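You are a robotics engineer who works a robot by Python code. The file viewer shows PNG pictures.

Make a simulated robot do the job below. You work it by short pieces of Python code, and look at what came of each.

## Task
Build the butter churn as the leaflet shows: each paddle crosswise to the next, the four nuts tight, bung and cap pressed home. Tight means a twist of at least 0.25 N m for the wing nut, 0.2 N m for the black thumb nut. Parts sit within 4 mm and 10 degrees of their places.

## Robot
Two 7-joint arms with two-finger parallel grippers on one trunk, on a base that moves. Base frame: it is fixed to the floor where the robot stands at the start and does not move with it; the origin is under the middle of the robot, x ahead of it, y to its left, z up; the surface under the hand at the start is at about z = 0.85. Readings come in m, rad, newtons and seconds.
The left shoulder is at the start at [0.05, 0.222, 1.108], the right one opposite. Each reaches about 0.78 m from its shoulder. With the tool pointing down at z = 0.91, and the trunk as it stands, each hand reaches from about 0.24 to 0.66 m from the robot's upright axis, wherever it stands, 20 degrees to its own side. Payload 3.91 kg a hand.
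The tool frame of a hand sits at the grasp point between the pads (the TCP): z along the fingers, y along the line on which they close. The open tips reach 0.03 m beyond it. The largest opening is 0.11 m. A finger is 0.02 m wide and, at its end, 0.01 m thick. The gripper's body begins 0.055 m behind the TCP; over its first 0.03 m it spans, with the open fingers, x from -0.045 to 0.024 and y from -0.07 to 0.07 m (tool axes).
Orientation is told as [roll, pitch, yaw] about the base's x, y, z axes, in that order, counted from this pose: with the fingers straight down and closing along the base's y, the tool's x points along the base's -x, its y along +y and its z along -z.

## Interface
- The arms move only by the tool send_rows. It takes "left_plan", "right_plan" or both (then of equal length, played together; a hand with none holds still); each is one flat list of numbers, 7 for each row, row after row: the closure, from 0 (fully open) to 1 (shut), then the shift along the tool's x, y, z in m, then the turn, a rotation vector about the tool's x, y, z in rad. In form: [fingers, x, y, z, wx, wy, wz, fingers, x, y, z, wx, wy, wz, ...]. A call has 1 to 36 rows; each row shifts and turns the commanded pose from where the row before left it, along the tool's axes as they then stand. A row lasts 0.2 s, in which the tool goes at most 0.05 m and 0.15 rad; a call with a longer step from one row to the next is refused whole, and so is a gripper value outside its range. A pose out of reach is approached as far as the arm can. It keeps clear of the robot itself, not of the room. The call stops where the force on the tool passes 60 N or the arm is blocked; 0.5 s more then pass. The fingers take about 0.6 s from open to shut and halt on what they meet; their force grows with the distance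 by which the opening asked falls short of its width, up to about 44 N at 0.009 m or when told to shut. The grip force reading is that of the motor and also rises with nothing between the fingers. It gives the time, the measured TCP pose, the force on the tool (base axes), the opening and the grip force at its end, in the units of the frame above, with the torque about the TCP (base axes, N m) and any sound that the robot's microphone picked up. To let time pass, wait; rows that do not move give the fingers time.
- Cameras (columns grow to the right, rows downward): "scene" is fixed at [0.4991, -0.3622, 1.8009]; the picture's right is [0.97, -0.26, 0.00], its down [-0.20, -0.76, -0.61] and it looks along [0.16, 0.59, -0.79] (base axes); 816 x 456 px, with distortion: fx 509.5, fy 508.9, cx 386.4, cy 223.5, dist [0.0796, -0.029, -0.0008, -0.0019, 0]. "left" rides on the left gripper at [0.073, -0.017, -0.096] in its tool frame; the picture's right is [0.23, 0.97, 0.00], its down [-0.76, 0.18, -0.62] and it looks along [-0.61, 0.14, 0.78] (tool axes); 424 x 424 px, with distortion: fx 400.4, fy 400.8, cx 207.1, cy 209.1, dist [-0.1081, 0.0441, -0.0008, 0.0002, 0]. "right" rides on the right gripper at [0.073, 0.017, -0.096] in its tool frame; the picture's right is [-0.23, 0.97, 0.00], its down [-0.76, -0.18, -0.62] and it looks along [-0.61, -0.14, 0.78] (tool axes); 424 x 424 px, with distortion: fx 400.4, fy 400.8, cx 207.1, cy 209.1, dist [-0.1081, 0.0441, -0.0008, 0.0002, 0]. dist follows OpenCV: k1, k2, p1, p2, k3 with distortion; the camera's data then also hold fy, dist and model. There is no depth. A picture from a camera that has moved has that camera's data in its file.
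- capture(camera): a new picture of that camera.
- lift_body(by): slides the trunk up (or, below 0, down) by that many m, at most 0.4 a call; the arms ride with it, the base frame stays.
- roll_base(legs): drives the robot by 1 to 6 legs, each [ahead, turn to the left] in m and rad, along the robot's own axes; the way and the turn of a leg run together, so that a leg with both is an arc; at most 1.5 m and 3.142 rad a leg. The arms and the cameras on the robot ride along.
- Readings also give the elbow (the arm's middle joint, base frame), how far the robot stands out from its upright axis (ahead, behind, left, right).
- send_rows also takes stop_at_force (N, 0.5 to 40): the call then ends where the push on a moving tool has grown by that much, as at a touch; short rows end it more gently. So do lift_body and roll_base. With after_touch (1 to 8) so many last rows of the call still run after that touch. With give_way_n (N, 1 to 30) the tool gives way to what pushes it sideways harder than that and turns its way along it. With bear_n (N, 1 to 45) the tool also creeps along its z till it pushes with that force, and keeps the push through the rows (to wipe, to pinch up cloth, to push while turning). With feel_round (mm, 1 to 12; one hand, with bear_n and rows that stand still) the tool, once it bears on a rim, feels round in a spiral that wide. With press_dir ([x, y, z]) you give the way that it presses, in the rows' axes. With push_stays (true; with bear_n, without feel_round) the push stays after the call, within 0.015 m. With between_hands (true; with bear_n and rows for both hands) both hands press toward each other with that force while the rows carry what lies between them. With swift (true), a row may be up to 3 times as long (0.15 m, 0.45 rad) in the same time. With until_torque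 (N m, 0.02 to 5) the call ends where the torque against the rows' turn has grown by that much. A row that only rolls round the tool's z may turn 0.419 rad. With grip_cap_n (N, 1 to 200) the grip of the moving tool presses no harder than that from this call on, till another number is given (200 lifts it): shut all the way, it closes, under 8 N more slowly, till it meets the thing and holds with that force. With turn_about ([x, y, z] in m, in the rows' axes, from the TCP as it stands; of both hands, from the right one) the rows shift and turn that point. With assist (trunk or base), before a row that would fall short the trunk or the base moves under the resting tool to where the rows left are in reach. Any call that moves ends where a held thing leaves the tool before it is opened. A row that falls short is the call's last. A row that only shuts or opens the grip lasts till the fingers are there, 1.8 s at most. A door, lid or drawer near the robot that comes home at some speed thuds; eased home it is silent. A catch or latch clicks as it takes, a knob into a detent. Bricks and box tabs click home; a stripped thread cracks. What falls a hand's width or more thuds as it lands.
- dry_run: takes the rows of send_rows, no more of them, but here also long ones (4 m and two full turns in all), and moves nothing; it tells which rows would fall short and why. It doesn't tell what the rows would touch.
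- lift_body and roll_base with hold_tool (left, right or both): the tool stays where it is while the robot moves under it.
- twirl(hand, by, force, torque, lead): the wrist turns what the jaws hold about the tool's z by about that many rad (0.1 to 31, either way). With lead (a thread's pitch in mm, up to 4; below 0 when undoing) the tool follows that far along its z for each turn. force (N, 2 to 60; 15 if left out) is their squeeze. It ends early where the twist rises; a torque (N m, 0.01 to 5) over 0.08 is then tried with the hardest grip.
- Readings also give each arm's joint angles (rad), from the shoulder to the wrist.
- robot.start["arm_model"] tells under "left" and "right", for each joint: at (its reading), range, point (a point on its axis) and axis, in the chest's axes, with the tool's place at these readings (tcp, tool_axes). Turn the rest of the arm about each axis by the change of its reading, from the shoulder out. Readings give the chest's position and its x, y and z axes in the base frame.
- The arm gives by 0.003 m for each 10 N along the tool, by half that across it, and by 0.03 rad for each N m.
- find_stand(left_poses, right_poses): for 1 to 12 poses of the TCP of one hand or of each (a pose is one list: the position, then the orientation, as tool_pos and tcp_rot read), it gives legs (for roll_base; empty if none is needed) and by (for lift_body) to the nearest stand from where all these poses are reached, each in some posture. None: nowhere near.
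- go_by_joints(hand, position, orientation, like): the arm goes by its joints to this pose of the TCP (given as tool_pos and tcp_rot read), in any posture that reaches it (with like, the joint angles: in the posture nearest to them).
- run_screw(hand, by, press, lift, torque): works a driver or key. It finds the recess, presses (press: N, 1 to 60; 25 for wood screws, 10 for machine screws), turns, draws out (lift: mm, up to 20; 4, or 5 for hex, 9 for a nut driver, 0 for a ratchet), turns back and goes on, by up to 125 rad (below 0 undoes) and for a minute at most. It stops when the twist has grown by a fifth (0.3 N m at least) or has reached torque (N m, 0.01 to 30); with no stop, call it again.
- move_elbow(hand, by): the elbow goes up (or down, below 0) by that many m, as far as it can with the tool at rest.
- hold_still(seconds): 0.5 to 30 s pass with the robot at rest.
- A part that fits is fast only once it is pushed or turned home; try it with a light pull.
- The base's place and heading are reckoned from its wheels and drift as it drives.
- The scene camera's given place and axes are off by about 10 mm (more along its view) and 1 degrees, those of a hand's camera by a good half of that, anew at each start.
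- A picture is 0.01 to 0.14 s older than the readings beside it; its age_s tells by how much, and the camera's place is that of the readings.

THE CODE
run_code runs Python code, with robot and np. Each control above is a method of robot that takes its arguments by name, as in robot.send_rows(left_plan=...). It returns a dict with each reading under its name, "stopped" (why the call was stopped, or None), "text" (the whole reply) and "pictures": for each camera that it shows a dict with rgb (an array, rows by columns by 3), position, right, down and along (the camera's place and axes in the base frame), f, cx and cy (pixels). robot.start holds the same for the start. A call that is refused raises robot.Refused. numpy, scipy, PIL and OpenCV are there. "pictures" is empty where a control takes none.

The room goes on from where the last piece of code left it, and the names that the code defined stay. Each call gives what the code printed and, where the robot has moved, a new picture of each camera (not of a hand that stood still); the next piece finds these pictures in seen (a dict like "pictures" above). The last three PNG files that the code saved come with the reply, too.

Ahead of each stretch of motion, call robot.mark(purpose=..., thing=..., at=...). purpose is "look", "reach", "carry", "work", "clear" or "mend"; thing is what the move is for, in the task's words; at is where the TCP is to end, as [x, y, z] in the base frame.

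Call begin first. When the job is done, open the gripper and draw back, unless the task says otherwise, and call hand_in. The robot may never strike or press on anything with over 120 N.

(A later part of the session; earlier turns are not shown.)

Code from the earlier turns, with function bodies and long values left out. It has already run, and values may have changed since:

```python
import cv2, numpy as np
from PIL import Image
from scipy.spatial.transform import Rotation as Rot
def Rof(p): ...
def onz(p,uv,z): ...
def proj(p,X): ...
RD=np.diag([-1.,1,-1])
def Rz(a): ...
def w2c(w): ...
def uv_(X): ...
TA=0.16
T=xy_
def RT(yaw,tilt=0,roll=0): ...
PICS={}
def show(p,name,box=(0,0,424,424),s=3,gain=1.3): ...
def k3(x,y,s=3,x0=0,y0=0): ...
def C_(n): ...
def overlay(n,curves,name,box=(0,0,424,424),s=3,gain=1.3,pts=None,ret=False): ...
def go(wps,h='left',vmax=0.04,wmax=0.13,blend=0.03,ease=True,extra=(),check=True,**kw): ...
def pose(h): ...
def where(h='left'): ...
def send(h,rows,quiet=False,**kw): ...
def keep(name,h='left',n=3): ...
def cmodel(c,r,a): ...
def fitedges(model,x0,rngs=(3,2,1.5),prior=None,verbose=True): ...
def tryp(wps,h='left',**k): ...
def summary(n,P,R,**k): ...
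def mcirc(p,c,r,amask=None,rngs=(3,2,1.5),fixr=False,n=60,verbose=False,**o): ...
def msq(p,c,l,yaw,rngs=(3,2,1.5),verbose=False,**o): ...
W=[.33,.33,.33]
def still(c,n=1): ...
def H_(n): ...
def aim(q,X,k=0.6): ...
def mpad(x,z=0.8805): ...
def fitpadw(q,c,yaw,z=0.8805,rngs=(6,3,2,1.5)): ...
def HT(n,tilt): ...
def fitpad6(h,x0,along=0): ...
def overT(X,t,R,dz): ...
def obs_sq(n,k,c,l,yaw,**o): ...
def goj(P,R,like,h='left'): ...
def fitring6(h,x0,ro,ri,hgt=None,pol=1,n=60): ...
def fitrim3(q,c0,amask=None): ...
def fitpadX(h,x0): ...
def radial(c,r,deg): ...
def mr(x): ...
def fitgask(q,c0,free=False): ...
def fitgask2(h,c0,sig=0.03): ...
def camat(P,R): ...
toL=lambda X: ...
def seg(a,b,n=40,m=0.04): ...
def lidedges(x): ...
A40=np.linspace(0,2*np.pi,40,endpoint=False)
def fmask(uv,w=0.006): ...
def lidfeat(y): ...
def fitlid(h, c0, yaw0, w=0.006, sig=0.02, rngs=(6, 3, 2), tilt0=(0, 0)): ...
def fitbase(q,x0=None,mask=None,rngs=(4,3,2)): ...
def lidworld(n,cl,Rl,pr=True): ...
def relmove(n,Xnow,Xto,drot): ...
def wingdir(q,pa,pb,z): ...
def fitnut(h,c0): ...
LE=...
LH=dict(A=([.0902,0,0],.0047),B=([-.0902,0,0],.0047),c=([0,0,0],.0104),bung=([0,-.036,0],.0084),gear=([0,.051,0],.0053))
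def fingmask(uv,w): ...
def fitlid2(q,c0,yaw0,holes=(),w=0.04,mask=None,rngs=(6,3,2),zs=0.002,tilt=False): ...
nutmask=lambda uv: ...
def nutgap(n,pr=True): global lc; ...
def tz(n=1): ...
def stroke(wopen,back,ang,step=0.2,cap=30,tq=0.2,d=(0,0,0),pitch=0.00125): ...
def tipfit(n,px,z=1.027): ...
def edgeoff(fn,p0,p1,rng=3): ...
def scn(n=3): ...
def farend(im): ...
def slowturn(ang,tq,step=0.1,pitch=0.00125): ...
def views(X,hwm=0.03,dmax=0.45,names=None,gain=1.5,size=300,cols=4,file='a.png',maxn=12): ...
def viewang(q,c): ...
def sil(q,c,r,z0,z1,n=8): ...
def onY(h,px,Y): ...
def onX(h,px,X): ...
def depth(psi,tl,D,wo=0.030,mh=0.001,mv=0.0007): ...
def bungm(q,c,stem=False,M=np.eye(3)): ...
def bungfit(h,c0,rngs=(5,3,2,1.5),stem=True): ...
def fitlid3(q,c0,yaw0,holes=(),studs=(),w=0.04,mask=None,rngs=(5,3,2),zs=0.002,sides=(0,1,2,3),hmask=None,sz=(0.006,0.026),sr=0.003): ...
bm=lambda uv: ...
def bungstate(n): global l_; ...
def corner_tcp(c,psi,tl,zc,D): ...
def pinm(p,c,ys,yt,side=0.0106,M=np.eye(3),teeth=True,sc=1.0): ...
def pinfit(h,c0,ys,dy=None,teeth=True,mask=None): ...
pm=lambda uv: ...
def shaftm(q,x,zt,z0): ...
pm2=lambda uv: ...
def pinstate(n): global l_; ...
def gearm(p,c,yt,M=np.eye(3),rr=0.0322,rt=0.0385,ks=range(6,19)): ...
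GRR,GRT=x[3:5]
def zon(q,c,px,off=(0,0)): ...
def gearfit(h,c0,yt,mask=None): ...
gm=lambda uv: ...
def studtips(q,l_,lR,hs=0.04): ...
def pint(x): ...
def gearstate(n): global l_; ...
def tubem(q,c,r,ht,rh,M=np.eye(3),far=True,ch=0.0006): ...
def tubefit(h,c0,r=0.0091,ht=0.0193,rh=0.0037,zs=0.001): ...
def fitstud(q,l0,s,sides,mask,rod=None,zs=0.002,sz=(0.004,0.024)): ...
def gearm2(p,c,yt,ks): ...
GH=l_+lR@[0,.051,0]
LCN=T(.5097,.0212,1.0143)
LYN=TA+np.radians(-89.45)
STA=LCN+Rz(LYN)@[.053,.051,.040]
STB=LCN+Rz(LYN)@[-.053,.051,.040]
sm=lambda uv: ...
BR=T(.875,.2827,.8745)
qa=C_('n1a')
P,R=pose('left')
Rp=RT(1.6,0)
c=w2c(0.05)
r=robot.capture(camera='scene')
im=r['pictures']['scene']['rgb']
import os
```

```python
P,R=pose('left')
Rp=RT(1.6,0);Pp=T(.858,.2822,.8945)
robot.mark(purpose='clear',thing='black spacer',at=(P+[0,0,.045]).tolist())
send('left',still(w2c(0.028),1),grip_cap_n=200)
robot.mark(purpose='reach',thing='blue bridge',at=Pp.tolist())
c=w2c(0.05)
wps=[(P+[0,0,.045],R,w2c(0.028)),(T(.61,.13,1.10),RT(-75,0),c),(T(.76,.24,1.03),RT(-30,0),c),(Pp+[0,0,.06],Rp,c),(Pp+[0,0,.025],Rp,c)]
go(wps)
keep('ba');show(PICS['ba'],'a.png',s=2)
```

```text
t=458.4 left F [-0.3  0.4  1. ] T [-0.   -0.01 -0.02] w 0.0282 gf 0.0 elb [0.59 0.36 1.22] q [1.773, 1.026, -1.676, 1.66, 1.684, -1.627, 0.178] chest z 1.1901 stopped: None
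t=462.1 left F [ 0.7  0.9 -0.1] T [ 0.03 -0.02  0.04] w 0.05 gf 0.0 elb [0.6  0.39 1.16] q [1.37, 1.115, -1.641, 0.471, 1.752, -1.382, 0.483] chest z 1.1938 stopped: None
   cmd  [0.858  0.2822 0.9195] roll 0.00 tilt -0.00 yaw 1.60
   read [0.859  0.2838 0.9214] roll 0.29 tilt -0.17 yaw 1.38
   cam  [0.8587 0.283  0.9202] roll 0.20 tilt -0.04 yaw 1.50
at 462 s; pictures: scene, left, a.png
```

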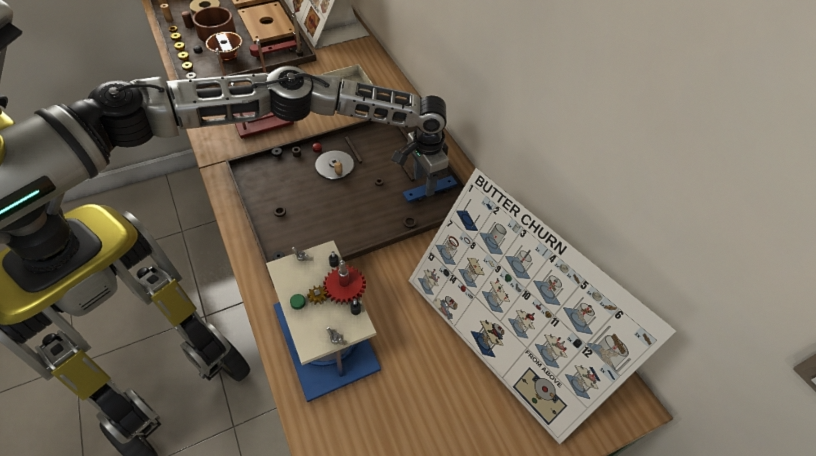

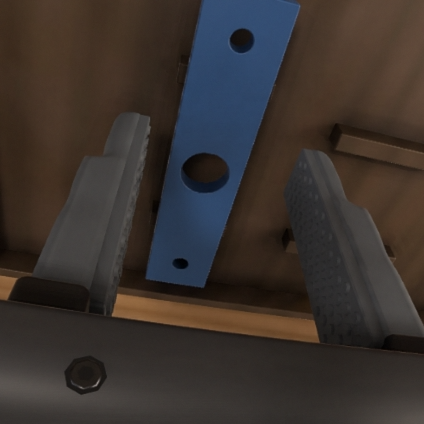

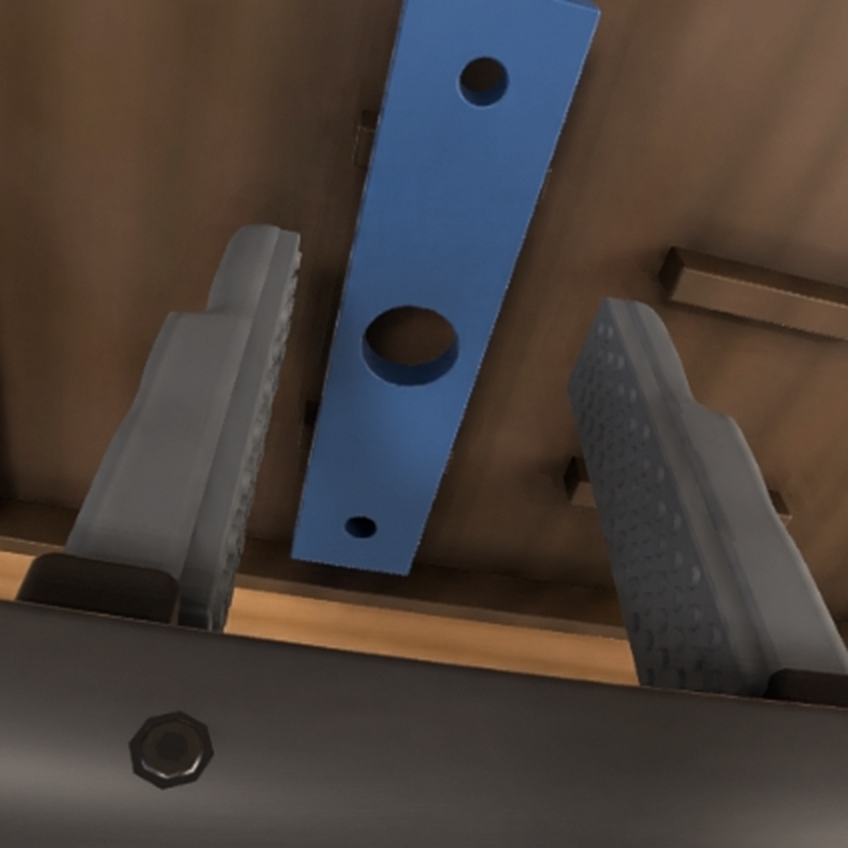

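```python
q=C_('ba')
def brm(q,c,Rm,hw=0.015,hl=0.066,rb=0.0095,rs=0.0037,parts='LRFbsS',mask=None):
    L=[]
    f=lambda X,Tn,o:(q,X@Rm.T+c,Tn@Rm.T,o)
    B=dict(wts=[-1,0,1],minG=1.5)
    if 'L' in parts: L.append(f(*seg([-hl,hw,0],[hl,hw,0],50),B))
    if 'R' in parts: L.append(f(*seg([-hl,-hw,0],[hl,-hw,0],50),B))
    if 'F' in parts: L.append(f(*seg([hl,-hw,0],[hl,hw,0],10,0.15),B))
    if 'E' in parts: L.append(f(*seg([-hl,-hw,0],[-hl,hw,0],10,0.15),dict(minG=1.5)))
    H=dict(wts=W,pol=1,minG=1.5)
    if 'b' in parts: L.append(f(*cmodel([0,0,0],rb,A40),H))
    if 's' in parts: L.append(f(*cmodel([-0.053,0,0],rs,A40),H))
    if 'S' in parts: L.append(f(*cmodel([0.053,0,0],rs,A40),H))
    return L
for px in [(241.5,40.5),(205,172.5),(180,263.3),(146,279),(204,287),(299,5)]:
    print(px,uv_(onz(q,px,.8745)))
c0=onz(q,(205,172.5),.8745)
m=lambda y:brm(q,y[:3],Rz(y[3]*10),y[4],y[5],y[6],y[7])
y,pts=fitedges(m,[*c0,(TA+np.radians(1.6))/10,0.015,0.066,0.0095,0.0037],rngs=(6,3,2,1.5))
print(uv_(y[:3]),np.degrees(y[3]*10-TA),y[4:].round(4))
overlay('ba',[X for _,X,_,_ in m(y)],'a.png',box=(100,0,340,300),s=4,gain=1.6)
BR=y.copy();print(uv_(q['tP']))
```

```text
(241.5, 40.5) [0.8236 0.2808 0.8745]
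(205, 172.5) [0.8761 0.282  0.8745]
(180, 263.3) [0.9292 0.2832 0.8745]
(146, 279) [0.9444 0.2691 0.8745]
(204, 287) [0.9431 0.2986 0.8745]
(299, 5) [0.8085 0.2949 0.8745]
   fit n=229 med|e|=0.13
[0.8767 0.282  0.8741] 1.2524631524706102 [0.015  0.0677 0.0096 0.0039]
[0.8587 0.283  0.9202]
at 462 s; pictures: a.png
```

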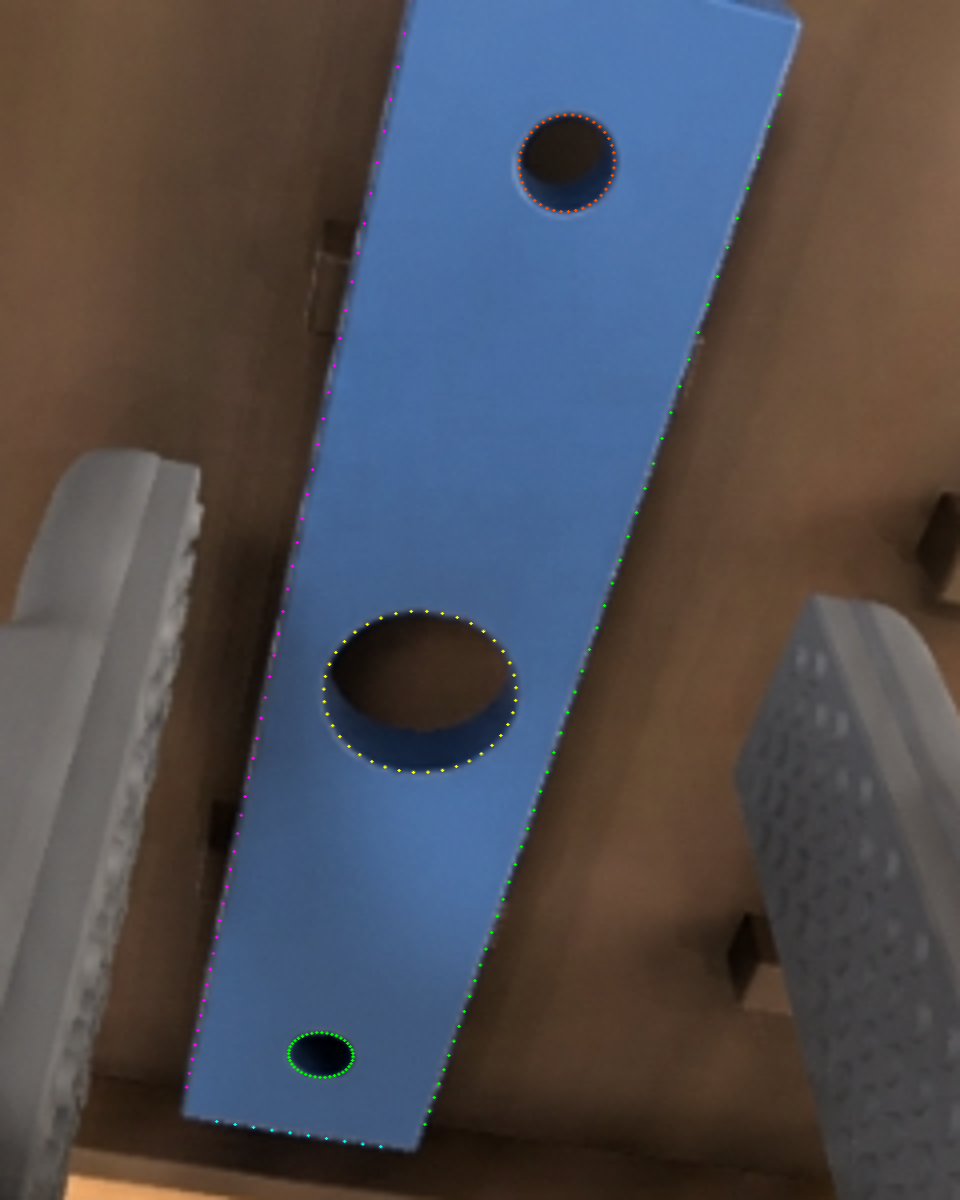

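```python
print([uv_(onz(q,p,.8665)) for p in [(179,64),(177,83),(154,200),(151,220)]])
Rp=RT(1.3,0);Pp=aim(q,T(.859,.2816,.894))
go([(Pp,Rp,w2c(0.044))],stop_at_force=6)
send('left',still(1.0,1),grip_cap_n=35)
keep('bb');show(PICS['bb'],'a.png',s=2);where()
```

```text
[array([0.8389, 0.263 , 0.8665]), array([0.8459, 0.2638, 0.8665]), array([0.9008, 0.2649, 0.8665]), array([0.9127, 0.2656, 0.8665])]
t=463.6 left F [-1.1  0.1 -0.4] T [ 0.    0.02 -0.02] w 0.0441 gf 0.0 elb [0.59 0.38 1.15] q [1.293, 1.065, -1.613, 0.384, 1.785, -1.344, 0.44] chest z 1.1938 stopped: None
   cmd  [0.8586 0.2811 0.8936] roll 0.00 tilt -0.00 yaw 1.30
   read [0.8592 0.2829 0.8959] roll 0.17 tilt -0.17 yaw 1.38
   cam  [0.8577 0.2829 0.8964] roll 0.27 tilt 0.03 yaw 1.51
t=464.4 left F [ 0.2  0.2 -0.1] T [ 0.04  0.04 -0.02] w 0.0296 gf 30.3 elb [0.59 0.38 1.15] q [1.292, 1.063, -1.611, 0.38, 1.785, -1.344, 0.429] chest z 1.1938 stopped: None
   cmd  [0.8586 0.2811 0.8936] roll 0.00 tilt -0.00 yaw 1.30
   read [0.8594 0.2834 0.8958] roll 0.23 tilt -0.17 yaw 1.09
   cam  [0.8571 0.2846 0.8963] roll 0.13 tilt 0.07 yaw 0.98
at 464 s; pictures: scene, left, a.png
```

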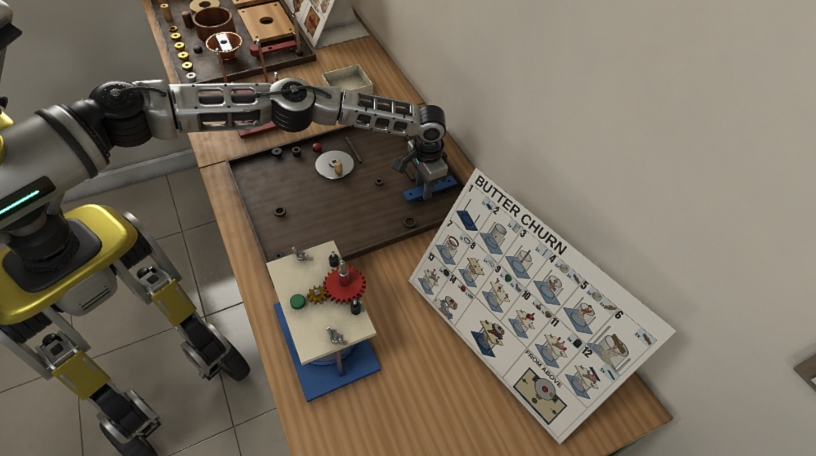

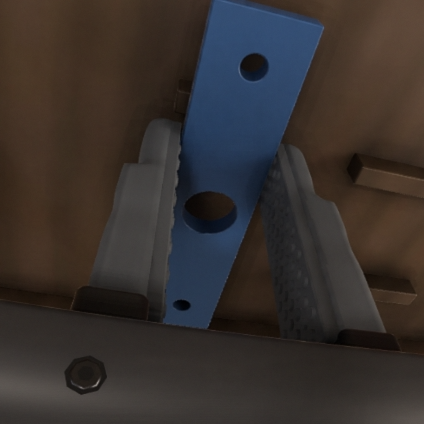

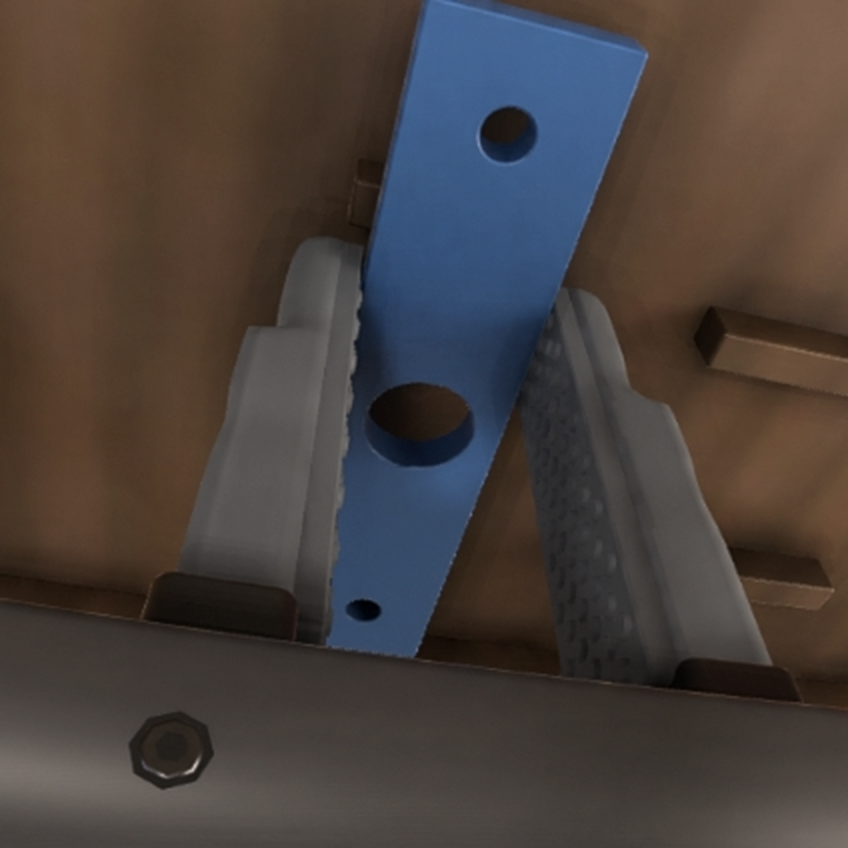

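```python
def brfit(n,c0=(0.0175,0,-0.0215),plot=None,parts='bsS',rngs=(8,4,2,1.5),keepf=None):
    h=H_(n)
    def m(y):
        Rm=Rot.from_rotvec(y[3:]*10).as_matrix();L=brm(h,y[:3],Rm,0.015,0.0677,0.0096,0.0039,parts)
        f=lambda X,Tn,o:(h,X@Rm.T+y[:3],Tn@Rm.T,o)
        L.append(f(*seg([-.066,.015,0],[-.03,.015,0],25),dict(minG=1.5)))
        L.append(f(*seg([-.066,-.015,0],[-.03,-.015,0],25),dict(minG=1.5)))
        L.append(f(*seg([.012,.015,0],[.06,.015,0],20),dict(minG=1.5)))
        L.append(f(*seg([-.0677,-.008,0],[-.0677,.015,0],15),dict(minG=1.5)))
        return L
    y,pts=fitedges(m,[*c0,0,0,0],rngs=rngs,prior=lambda y:np.r_[y[3:]*10/0.03*0.3])
    print('bridge in hand',y[:3].round(4),np.degrees(y[3:]*10).round(2))
    if plot: overlay(h,[X for _,X,_,_ in m(y)],plot,box=(120,0,350,330),s=4,gain=1.5)
    return y[:3],Rot.from_rotvec(y[3:]*10).as_matrix()
h=H_('bb');print(onz(h,(210,212),-0.0215),onz(h,(254,67),-0.0215),onz(h,(181.5,304.5),-0.0215))
cb,Rb=brfit('bb',c0=onz(h,(210,212),-0.0215),plot='a.png')
print('GH',uv_(GH),'STA',uv_(STA),'STB',uv_(STB),'RD',RD)
```

```text
[ 0.0176  0.0003 -0.0215] [-0.035   0.0004 -0.0215] [ 0.0706  0.0001 -0.0215]
   fit n=207 med|e|=0.19
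bridge in hand [ 0.0178  0.0001 -0.0211] [-1.81  0.33 -0.08]
GH [0.5613 0.0209 1.0132] STA [ 0.5612 -0.0313  1.0543] STB [0.5602 0.0747 1.0543] RD [[-1.  0.  0.]
 [ 0.  1.  0.]
 [ 0.  0. -1.]]
at 464 s; pictures: a.png
```

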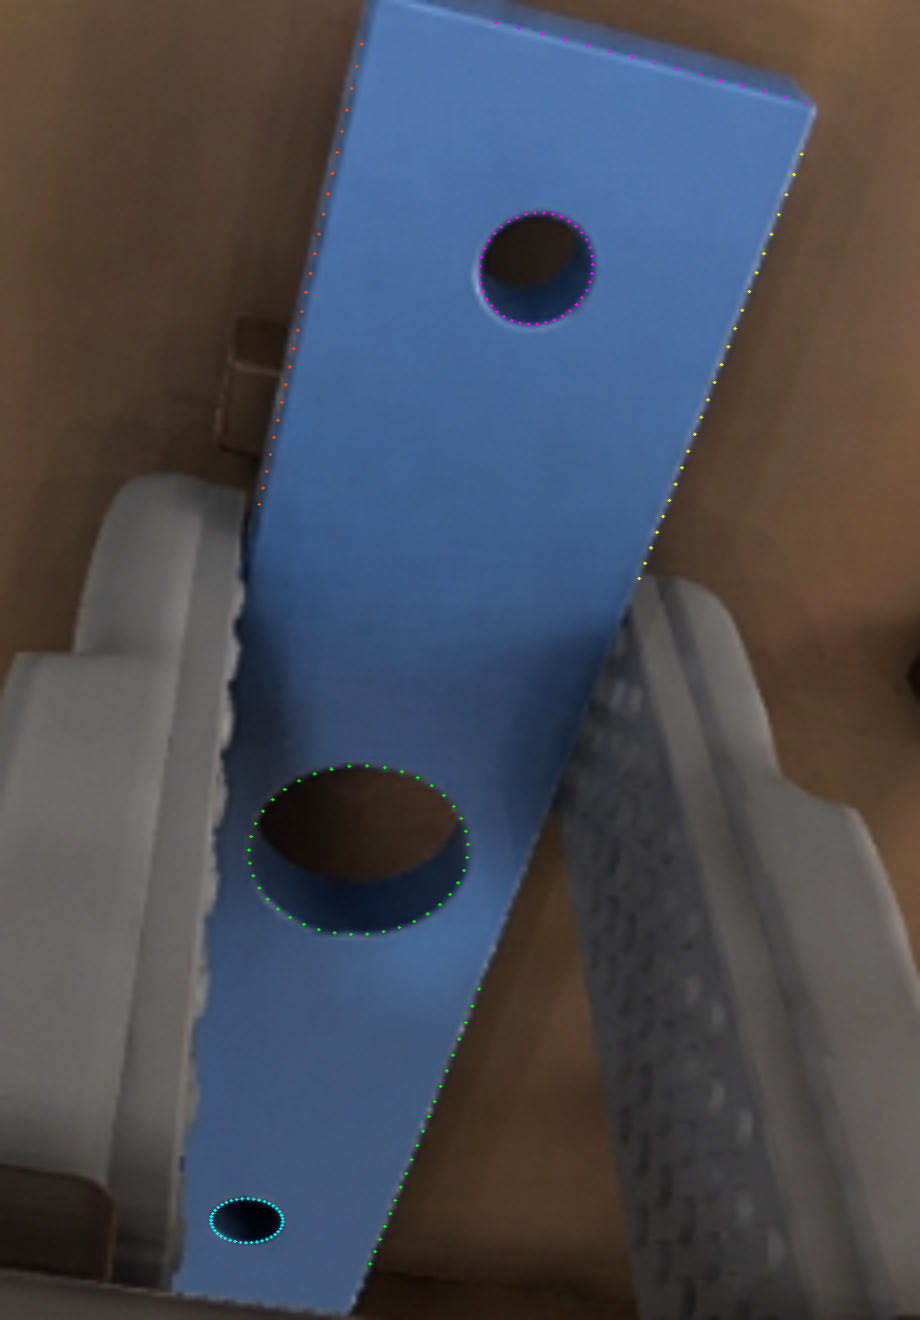

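```python
sp=robot.capture(camera='scene')['pictures']['scene']
try:
    print([uv_(onz(sp,p,z)) for p,z in [((409,280),.85),((561,443),.85),((476,168),1.0),((476,168),1.05),((676,331),1.0),((676,331),1.05)]])
except Exception as e: print(e)
CB=np.array([0.0177,0.0002,-0.0293])
def tcpfor(X,yaw,off): return np.array(X)-Rz(np.radians(yaw)+TA)@off
Pt=tcpfor(T(.5608,.0216,1.102),-89.5,CB);print(uv_(Pt))
P,R=pose('left')
wps=[(P+[0,0,.05],R,1.0),(T(.74,.27,1.03),RT(-20,0),1.0),(T(.60,.16,1.135),RT(-70,0),1.0),(Pt+[0,0,.012],RT(-89.5,0),1.0),(Pt,RT(-89.5,0),1.0)]
tryp(wps)
wps2=[(P+[0,0,.05],R,1.0),(T(.72,.25,1.03),RT(-25,0),1.0),(T(.62,.15,1.13),RT(-65,0),1.0),(Pt+[0,0,.012],RT(-89.5,0),1.0),(Pt,RT(-89.5,0),1.0)]
tryp(wps2)
```

```text
[array([0.7184, 0.0738, 0.85  ]), array([ 0.8167, -0.3322,  0.85  ]), array([0.9293, 0.189 , 1.    ]), array([0.8984, 0.15  , 1.05  ]), array([ 1.0395, -0.2783,  1.    ]), array([ 1.0018, -0.2882,  1.05  ])]
[0.5604 0.0393 1.1313]
17 every row is in reach
16 every row is in reach
at 464 s; pictures: scene
```

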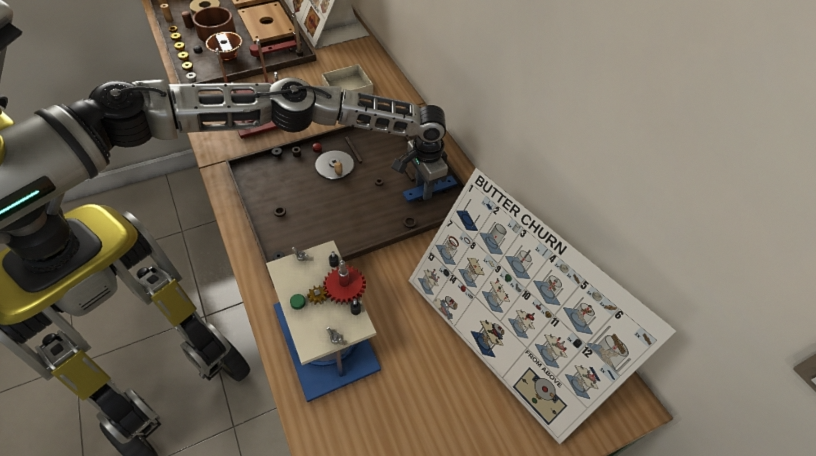

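```python
robot.mark(purpose='carry',thing='blue bridge',at=tcpfor(T(.5608,.0216,1.034),-89.5,CB).tolist())
go(wps2)
keep('bc');show(PICS['bc'],'a.png',s=2.5)
```

```text
t=468.1 left F [ 0.   0.8 -2.5] T [ 0.05 -0.02  0.  ] w 0.0296 gf 34.5 elb [0.58 0.31 1.24] q [1.792, 0.84, -1.482, 1.408, 1.681, -1.852, 0.143] chest z 1.1919 stopped: None
   cmd  [0.5604 0.0393 1.1313] roll 0.00 tilt -0.00 yaw -89.50
   read [0.5612 0.0355 1.1299] roll -0.17 tilt -0.29 yaw -89.67
   cam  [0.5592 0.0354 1.13  ] roll -0.12 tilt -0.30 yaw -89.54
at 468 s; pictures: scene, left, a.png
```

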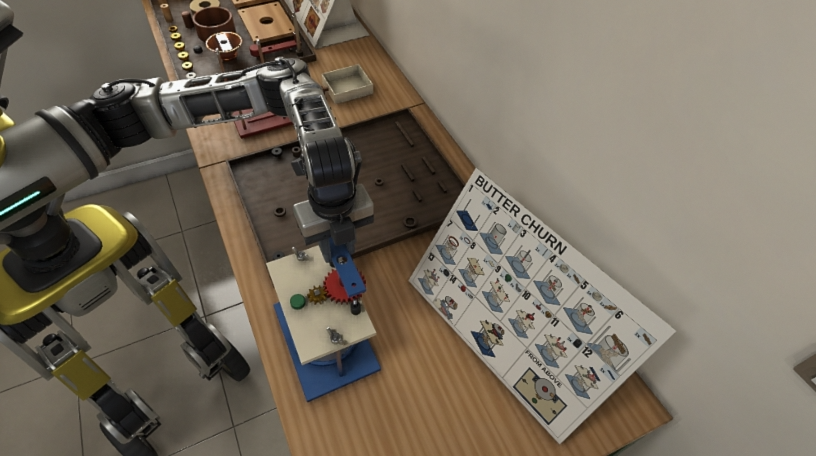

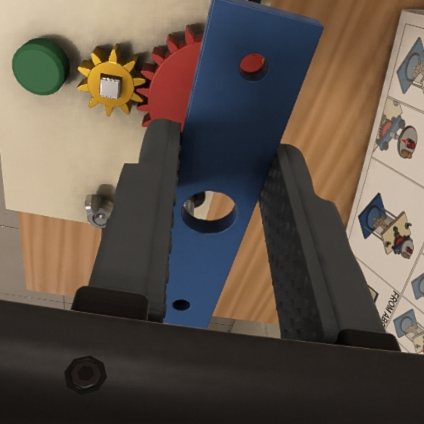

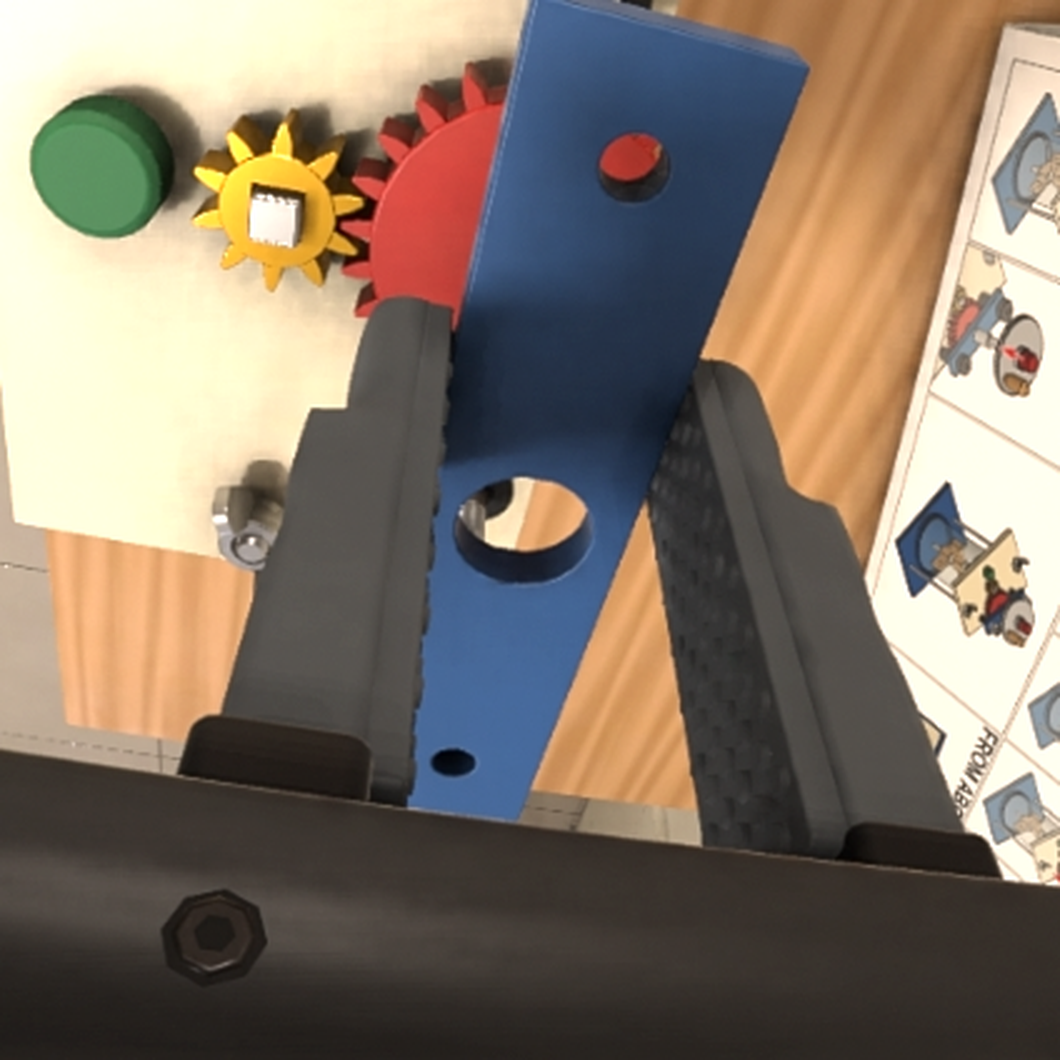

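```python
q=C_('bc')
print(LH, uv_(LCN), np.degrees(LYN-TA))
Rm=Rz(LYN)
cur=[LE[i][0]@Rm.T+LCN for i in range(4)]
cur.append(cmodel([GH[0],GH[1],1.028],0.03,A40)[0]);cur.append(cmodel(STA,0.003,A40)[0]);cur.append(cmodel(STA-[0,0,.02],0.009,A40)[0])
cur.append(cmodel([GH[0],GH[1],1.095],0.004,A40)[0])
overlay('bc',cur,'a.png',box=(0,0,330,330),s=3.5,gain=1.1)
```

```text
{'A': ([0.0902, 0, 0], 0.0047), 'B': ([-0.0902, 0, 0], 0.0047), 'c': ([0, 0, 0], 0.0104), 'bung': ([0, -0.036, 0], 0.0084), 'gear': ([0, 0.051, 0], 0.0053)} [0.5097 0.0212 1.0143] -89.45
at 468 s; pictures: a.png
```

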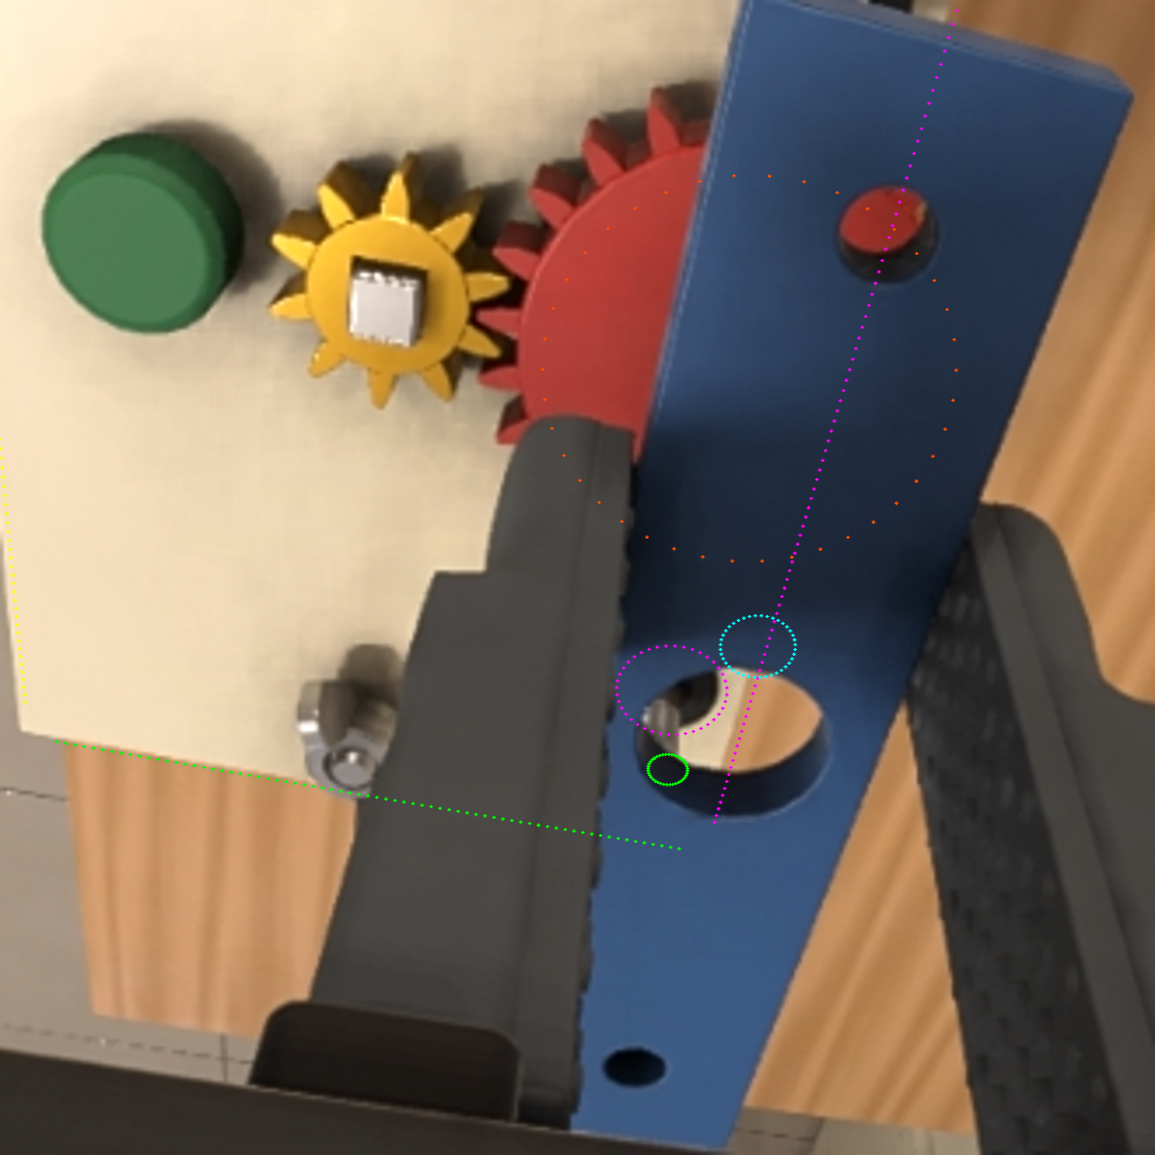

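```python
print(GRR,GRT)
def gfit(n,l0,sides=(0,3),arc=(100,200),mask=None,zg=0.0135,plot=None,box=(0,0,330,330),extra=None):
    q=C_(n);y0=np.r_[l0,LYN/10]
    def feats(y):
        Rm=Rz(y[3]*10);L=[(LE[i][0]@Rm.T+y[:3],LE[i][1]@Rm.T,dict(minG=2.5)) for i in sides]
        if extra: L+=extra(q,y[:3],Rm)
        return L
    K=[]
    for X,Tn,o in feats(y0):
        uv=proj(q,X);Xc=(X-q['position'])@Rof(q);K.append(mask(uv)&(Xc[:,2]>0.04)&(np.abs(Xc[:,:2]).max(1)<0.7*Xc[:,2]))
    m=lambda y:[(q,X[k],Tn[k],o) for (X,Tn,o),k in zip(feats(y),K) if k.sum()>2]
    y,pts=fitedges(m,y0,rngs=(5,3,2),prior=lambda y:np.r_[(y[2]-l0[2])/0.0015*0.3,(y[3]*10-LYN)/0.005*0.3])
    print('lid',uv_(y[:3]),np.degrees(y[3]*10-TA).round(2),'axle',uv_(Rz(y[3]*10)@[0,.051,0]+y[:3]))
    if plot: overlay(n,[X for _,X,_,_ in m(y)],plot,box=box,s=3.5,gain=1.1,pts=pts)
    return y[:3],Rz(y[3]*10)
mk=lambda uv:(uv[:,0]>2)&(uv[:,1]>2)&((uv[:,0]<84)|((uv[:,1]<118)&(uv[:,0]<205-0.2*uv[:,1]-6)))
l1,Rl=gfit('bc',LCN,mask=mk,plot='a.png')
ct,rt,pts=mcirc(q,onz(q,(110.5,84),1.028),0.0115,wts=[1,1,-1],pol=-1,minG=1.5)
print('pinion disc',uv_(ct),rt)
cs,l,yw,pts=msq(q,onz(q,(110,87.5),1.034),0.009,LYN,wts=[0,0,1],pol=-1,minG=3);print('shaft top',uv_(cs),l,np.degrees(yw-TA))
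cg,rg,pts=mcirc(q,[GH[0],GH[1],1.028],0.0335,amask=lambda uv,a:mk(uv),minG=1.5,rngs=(4,3,2));print('gear',uv_(cg),rg)
print('hole now',uv_(q['tP']+q['tR']@RD@CB))
```

```text
0.03229406614744487 0.03873530481551979
   fit n=39 med|e|=0.07
lid [0.5082 0.0223 1.0143] -89.41 axle [0.5592 0.0228 1.0143]
pinion disc [0.5087 0.0222 1.028 ] 0.011357588357002664
shaft top [0.5095 0.023  1.034 ] 0.009679398145702347 -87.88410533155798
gear [0.5584 0.0232 1.028 ] 0.030995188112343416
hole now [0.5595 0.0179 1.1006]
at 468 s; pictures: a.png
```

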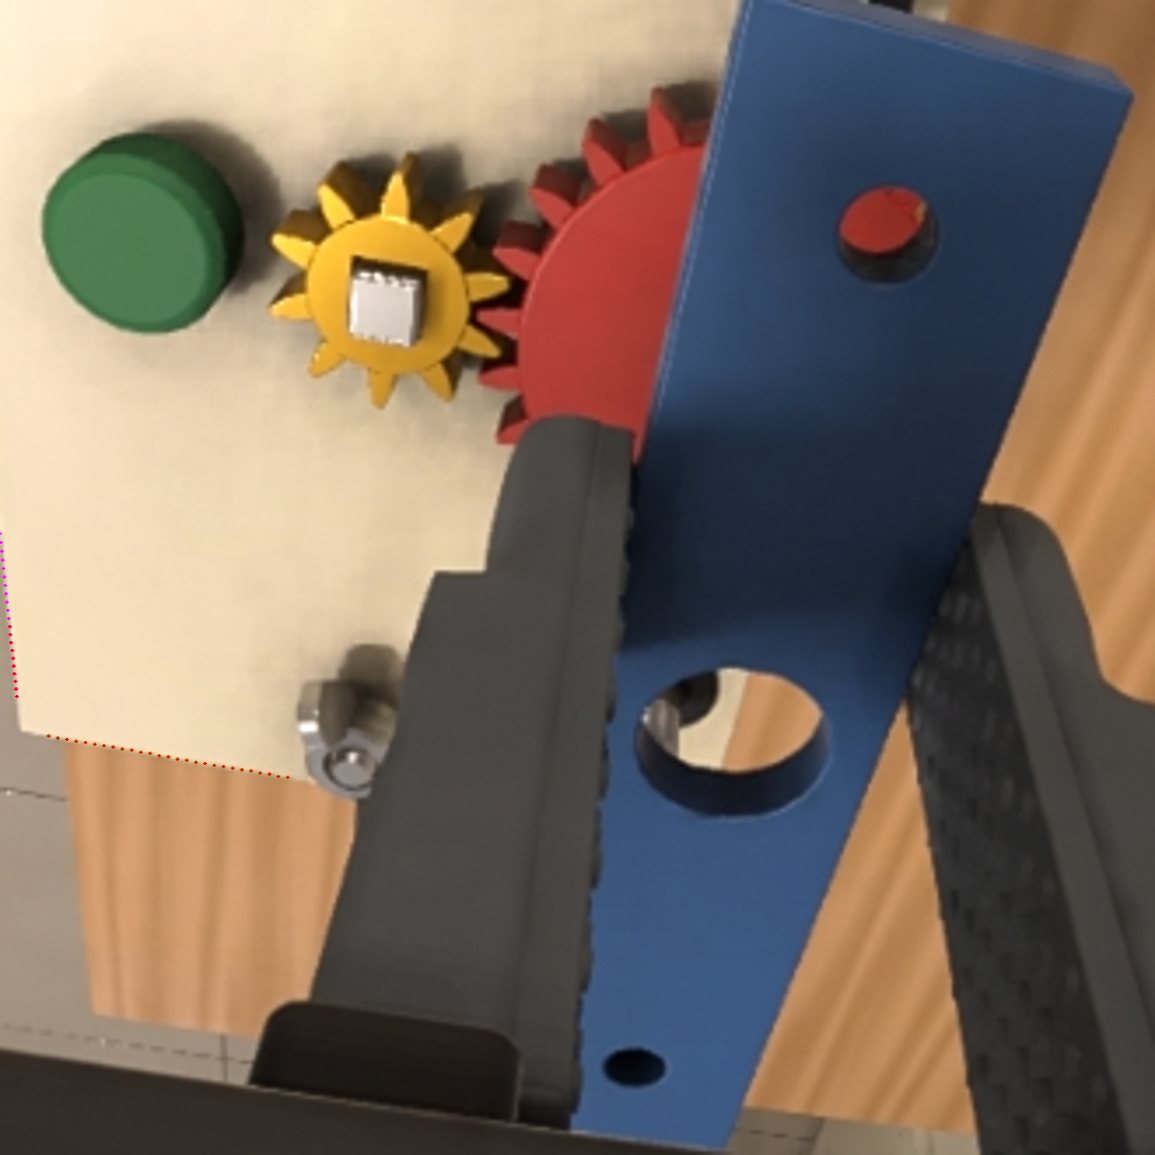

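```python
P,R=pose('left');d=T(-0.0002,0.0046,0)
go([(P+d+[0,0,-0.003],R,1.0),(P+d+[0,0,-0.032],R,1.0)],blend=0.002,ease=False,stop_at_force=3.5)
keep('bd');show(PICS['bd'],'a.png',s=2.5)
```

```text
t=469.8 left F [ 0.   0.  -1.3] T [ 0.05 -0.03 -0.02] w 0.0296 gf 35.2 elb [0.58 0.32 1.23] q [1.731, 0.883, -1.489, 1.477, 1.656, -1.792, 0.162] chest z 1.1919 stopped: None
   cmd  [0.5602 0.0439 1.0993] roll 0.00 tilt -0.00 yaw -89.50
   read [0.5614 0.0429 1.0992] roll 0.00 tilt -0.46 yaw -89.50
   cam  [0.5598 0.0405 1.0992] roll 0.01 tilt -0.37 yaw -89.45
at 470 s; pictures: scene, left, a.png
```

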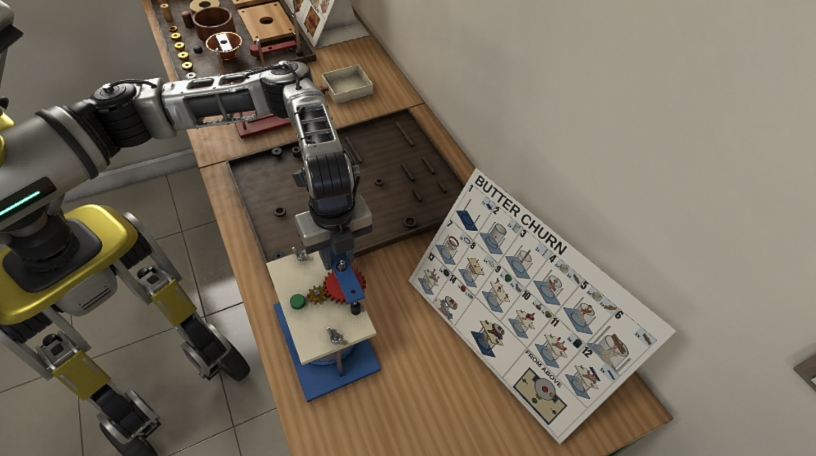

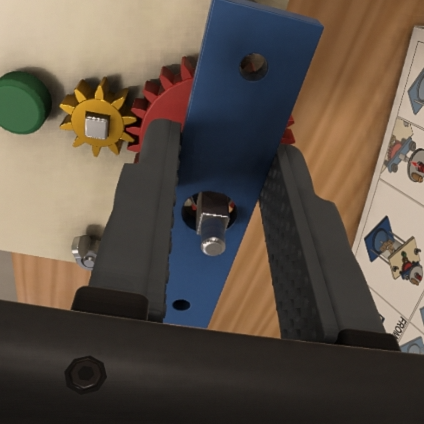

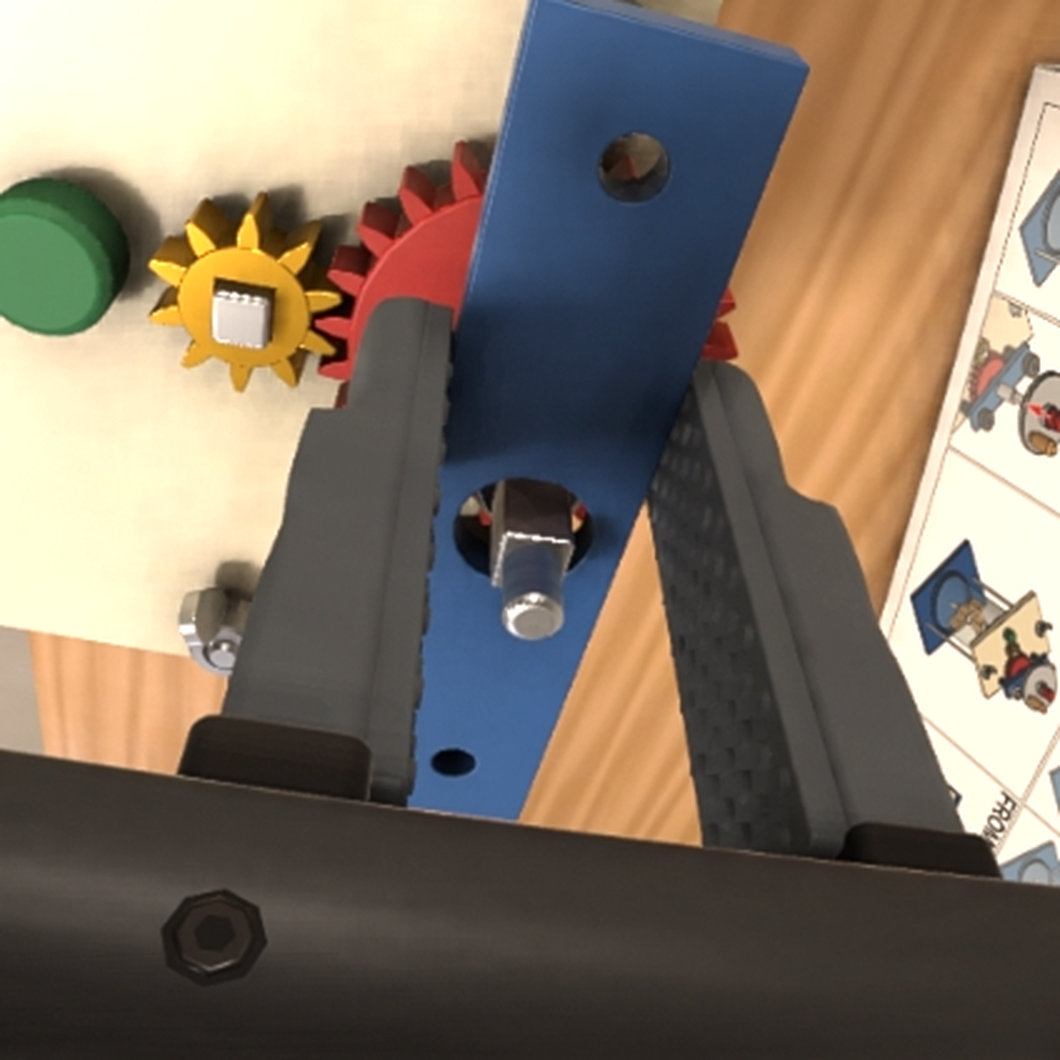

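```python
q=C_('bd');show(PICS['bd'],'b.png',box=(170,170,260,270),s=10,gain=1.6)
mk2=lambda uv:(uv[:,0]>2)&(uv[:,1]>2)&((uv[:,0]<66)|((uv[:,1]<14)&(uv[:,0]>284)))
def ex(q,c,Rm): return [(*cmodel(c+[0,0,0.0137],0.01136,A40),dict(wts=[1,1,-1],pol=-1,minG=1.5))]
ct,rt,pts=mcirc(q,onz(q,(97,121),1.028),0.0114,wts=[1,1,-1],pol=-1,minG=1.5);print('pinion disc',uv_(ct),rt)
cs,l,yw,pts=msq(q,onz(q,(96,127.5),1.034),0.0095,LYN,wts=[0,0,1],pol=-1,minG=3);print('shaft top',uv_(cs),l,np.degrees(yw-TA))
l1,Rl=gfit('bd',ct-[0,0,0.0137],sides=(0,1),mask=mk2,plot='a.png')
for z in(1.093,1.095,1.097): print('tip',z,uv_(onz(q,(213,247.3),z)))
for z in(1.082,1.084,1.086): print('sq',z,[uv_(onz(q,p,z)) for p in[(199.8,213.3),(228.3,216.2),(197,233.5)]])
hole=q['tP']+q['tR']@RD@CB
print('hole now',uv_(hole),'rear',uv_(q['tP']+q['tR']@RD@(CB-[.053,0,0])),'front',uv_(q['tP']+q['tR']@RD@(CB+[.053,0,0])))
print('studs',uv_(Rl@[-.053,.051,0]+l1),uv_(Rl@[.053,.051,0]+l1))
cb,Rb=brfit('bd',parts='sS',rngs=(3,2,1.5))
```

```text
pinion disc [0.5101 0.0216 1.028 ] 0.011245216492408332
shaft top [0.5109 0.0225 1.034 ] 0.009744285071058125 -87.95465605279534
   fit n=27 med|e|=0.10
lid [0.5104 0.0212 1.0143] -89.48 axle [0.5614 0.0216 1.0143]
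tip 1.093 [0.5616 0.0209 1.093 ]
tip 1.095 [0.5611 0.0228 1.095 ]
tip 1.097 [0.5606 0.0246 1.097 ]
sq 1.082 [array([0.5561, 0.0251, 1.082 ]), array([0.5659, 0.0261, 1.082 ]), array([0.5572, 0.016 , 1.082 ])]
sq 1.084 [array([0.5558, 0.0267, 1.084 ]), array([0.5653, 0.0277, 1.084 ]), array([0.5569, 0.0177, 1.084 ])]
sq 1.086 [array([0.5555, 0.0283, 1.086 ]), array([0.5648, 0.0292, 1.086 ]), array([0.5565, 0.0195, 1.086 ])]
hole now [0.5601 0.023  1.0698] rear [0.5596 0.076  1.0702] front [ 0.5606 -0.03    1.0695]
studs [0.5609 0.0746 1.0143] [ 0.5619 -0.0314  1.0143]
   fit n=160 med|e|=0.13
bridge in hand [ 0.0179 -0.0002 -0.0209] [-1.29  0.74  0.03]
at 470 s; pictures: b.png, a.png
```

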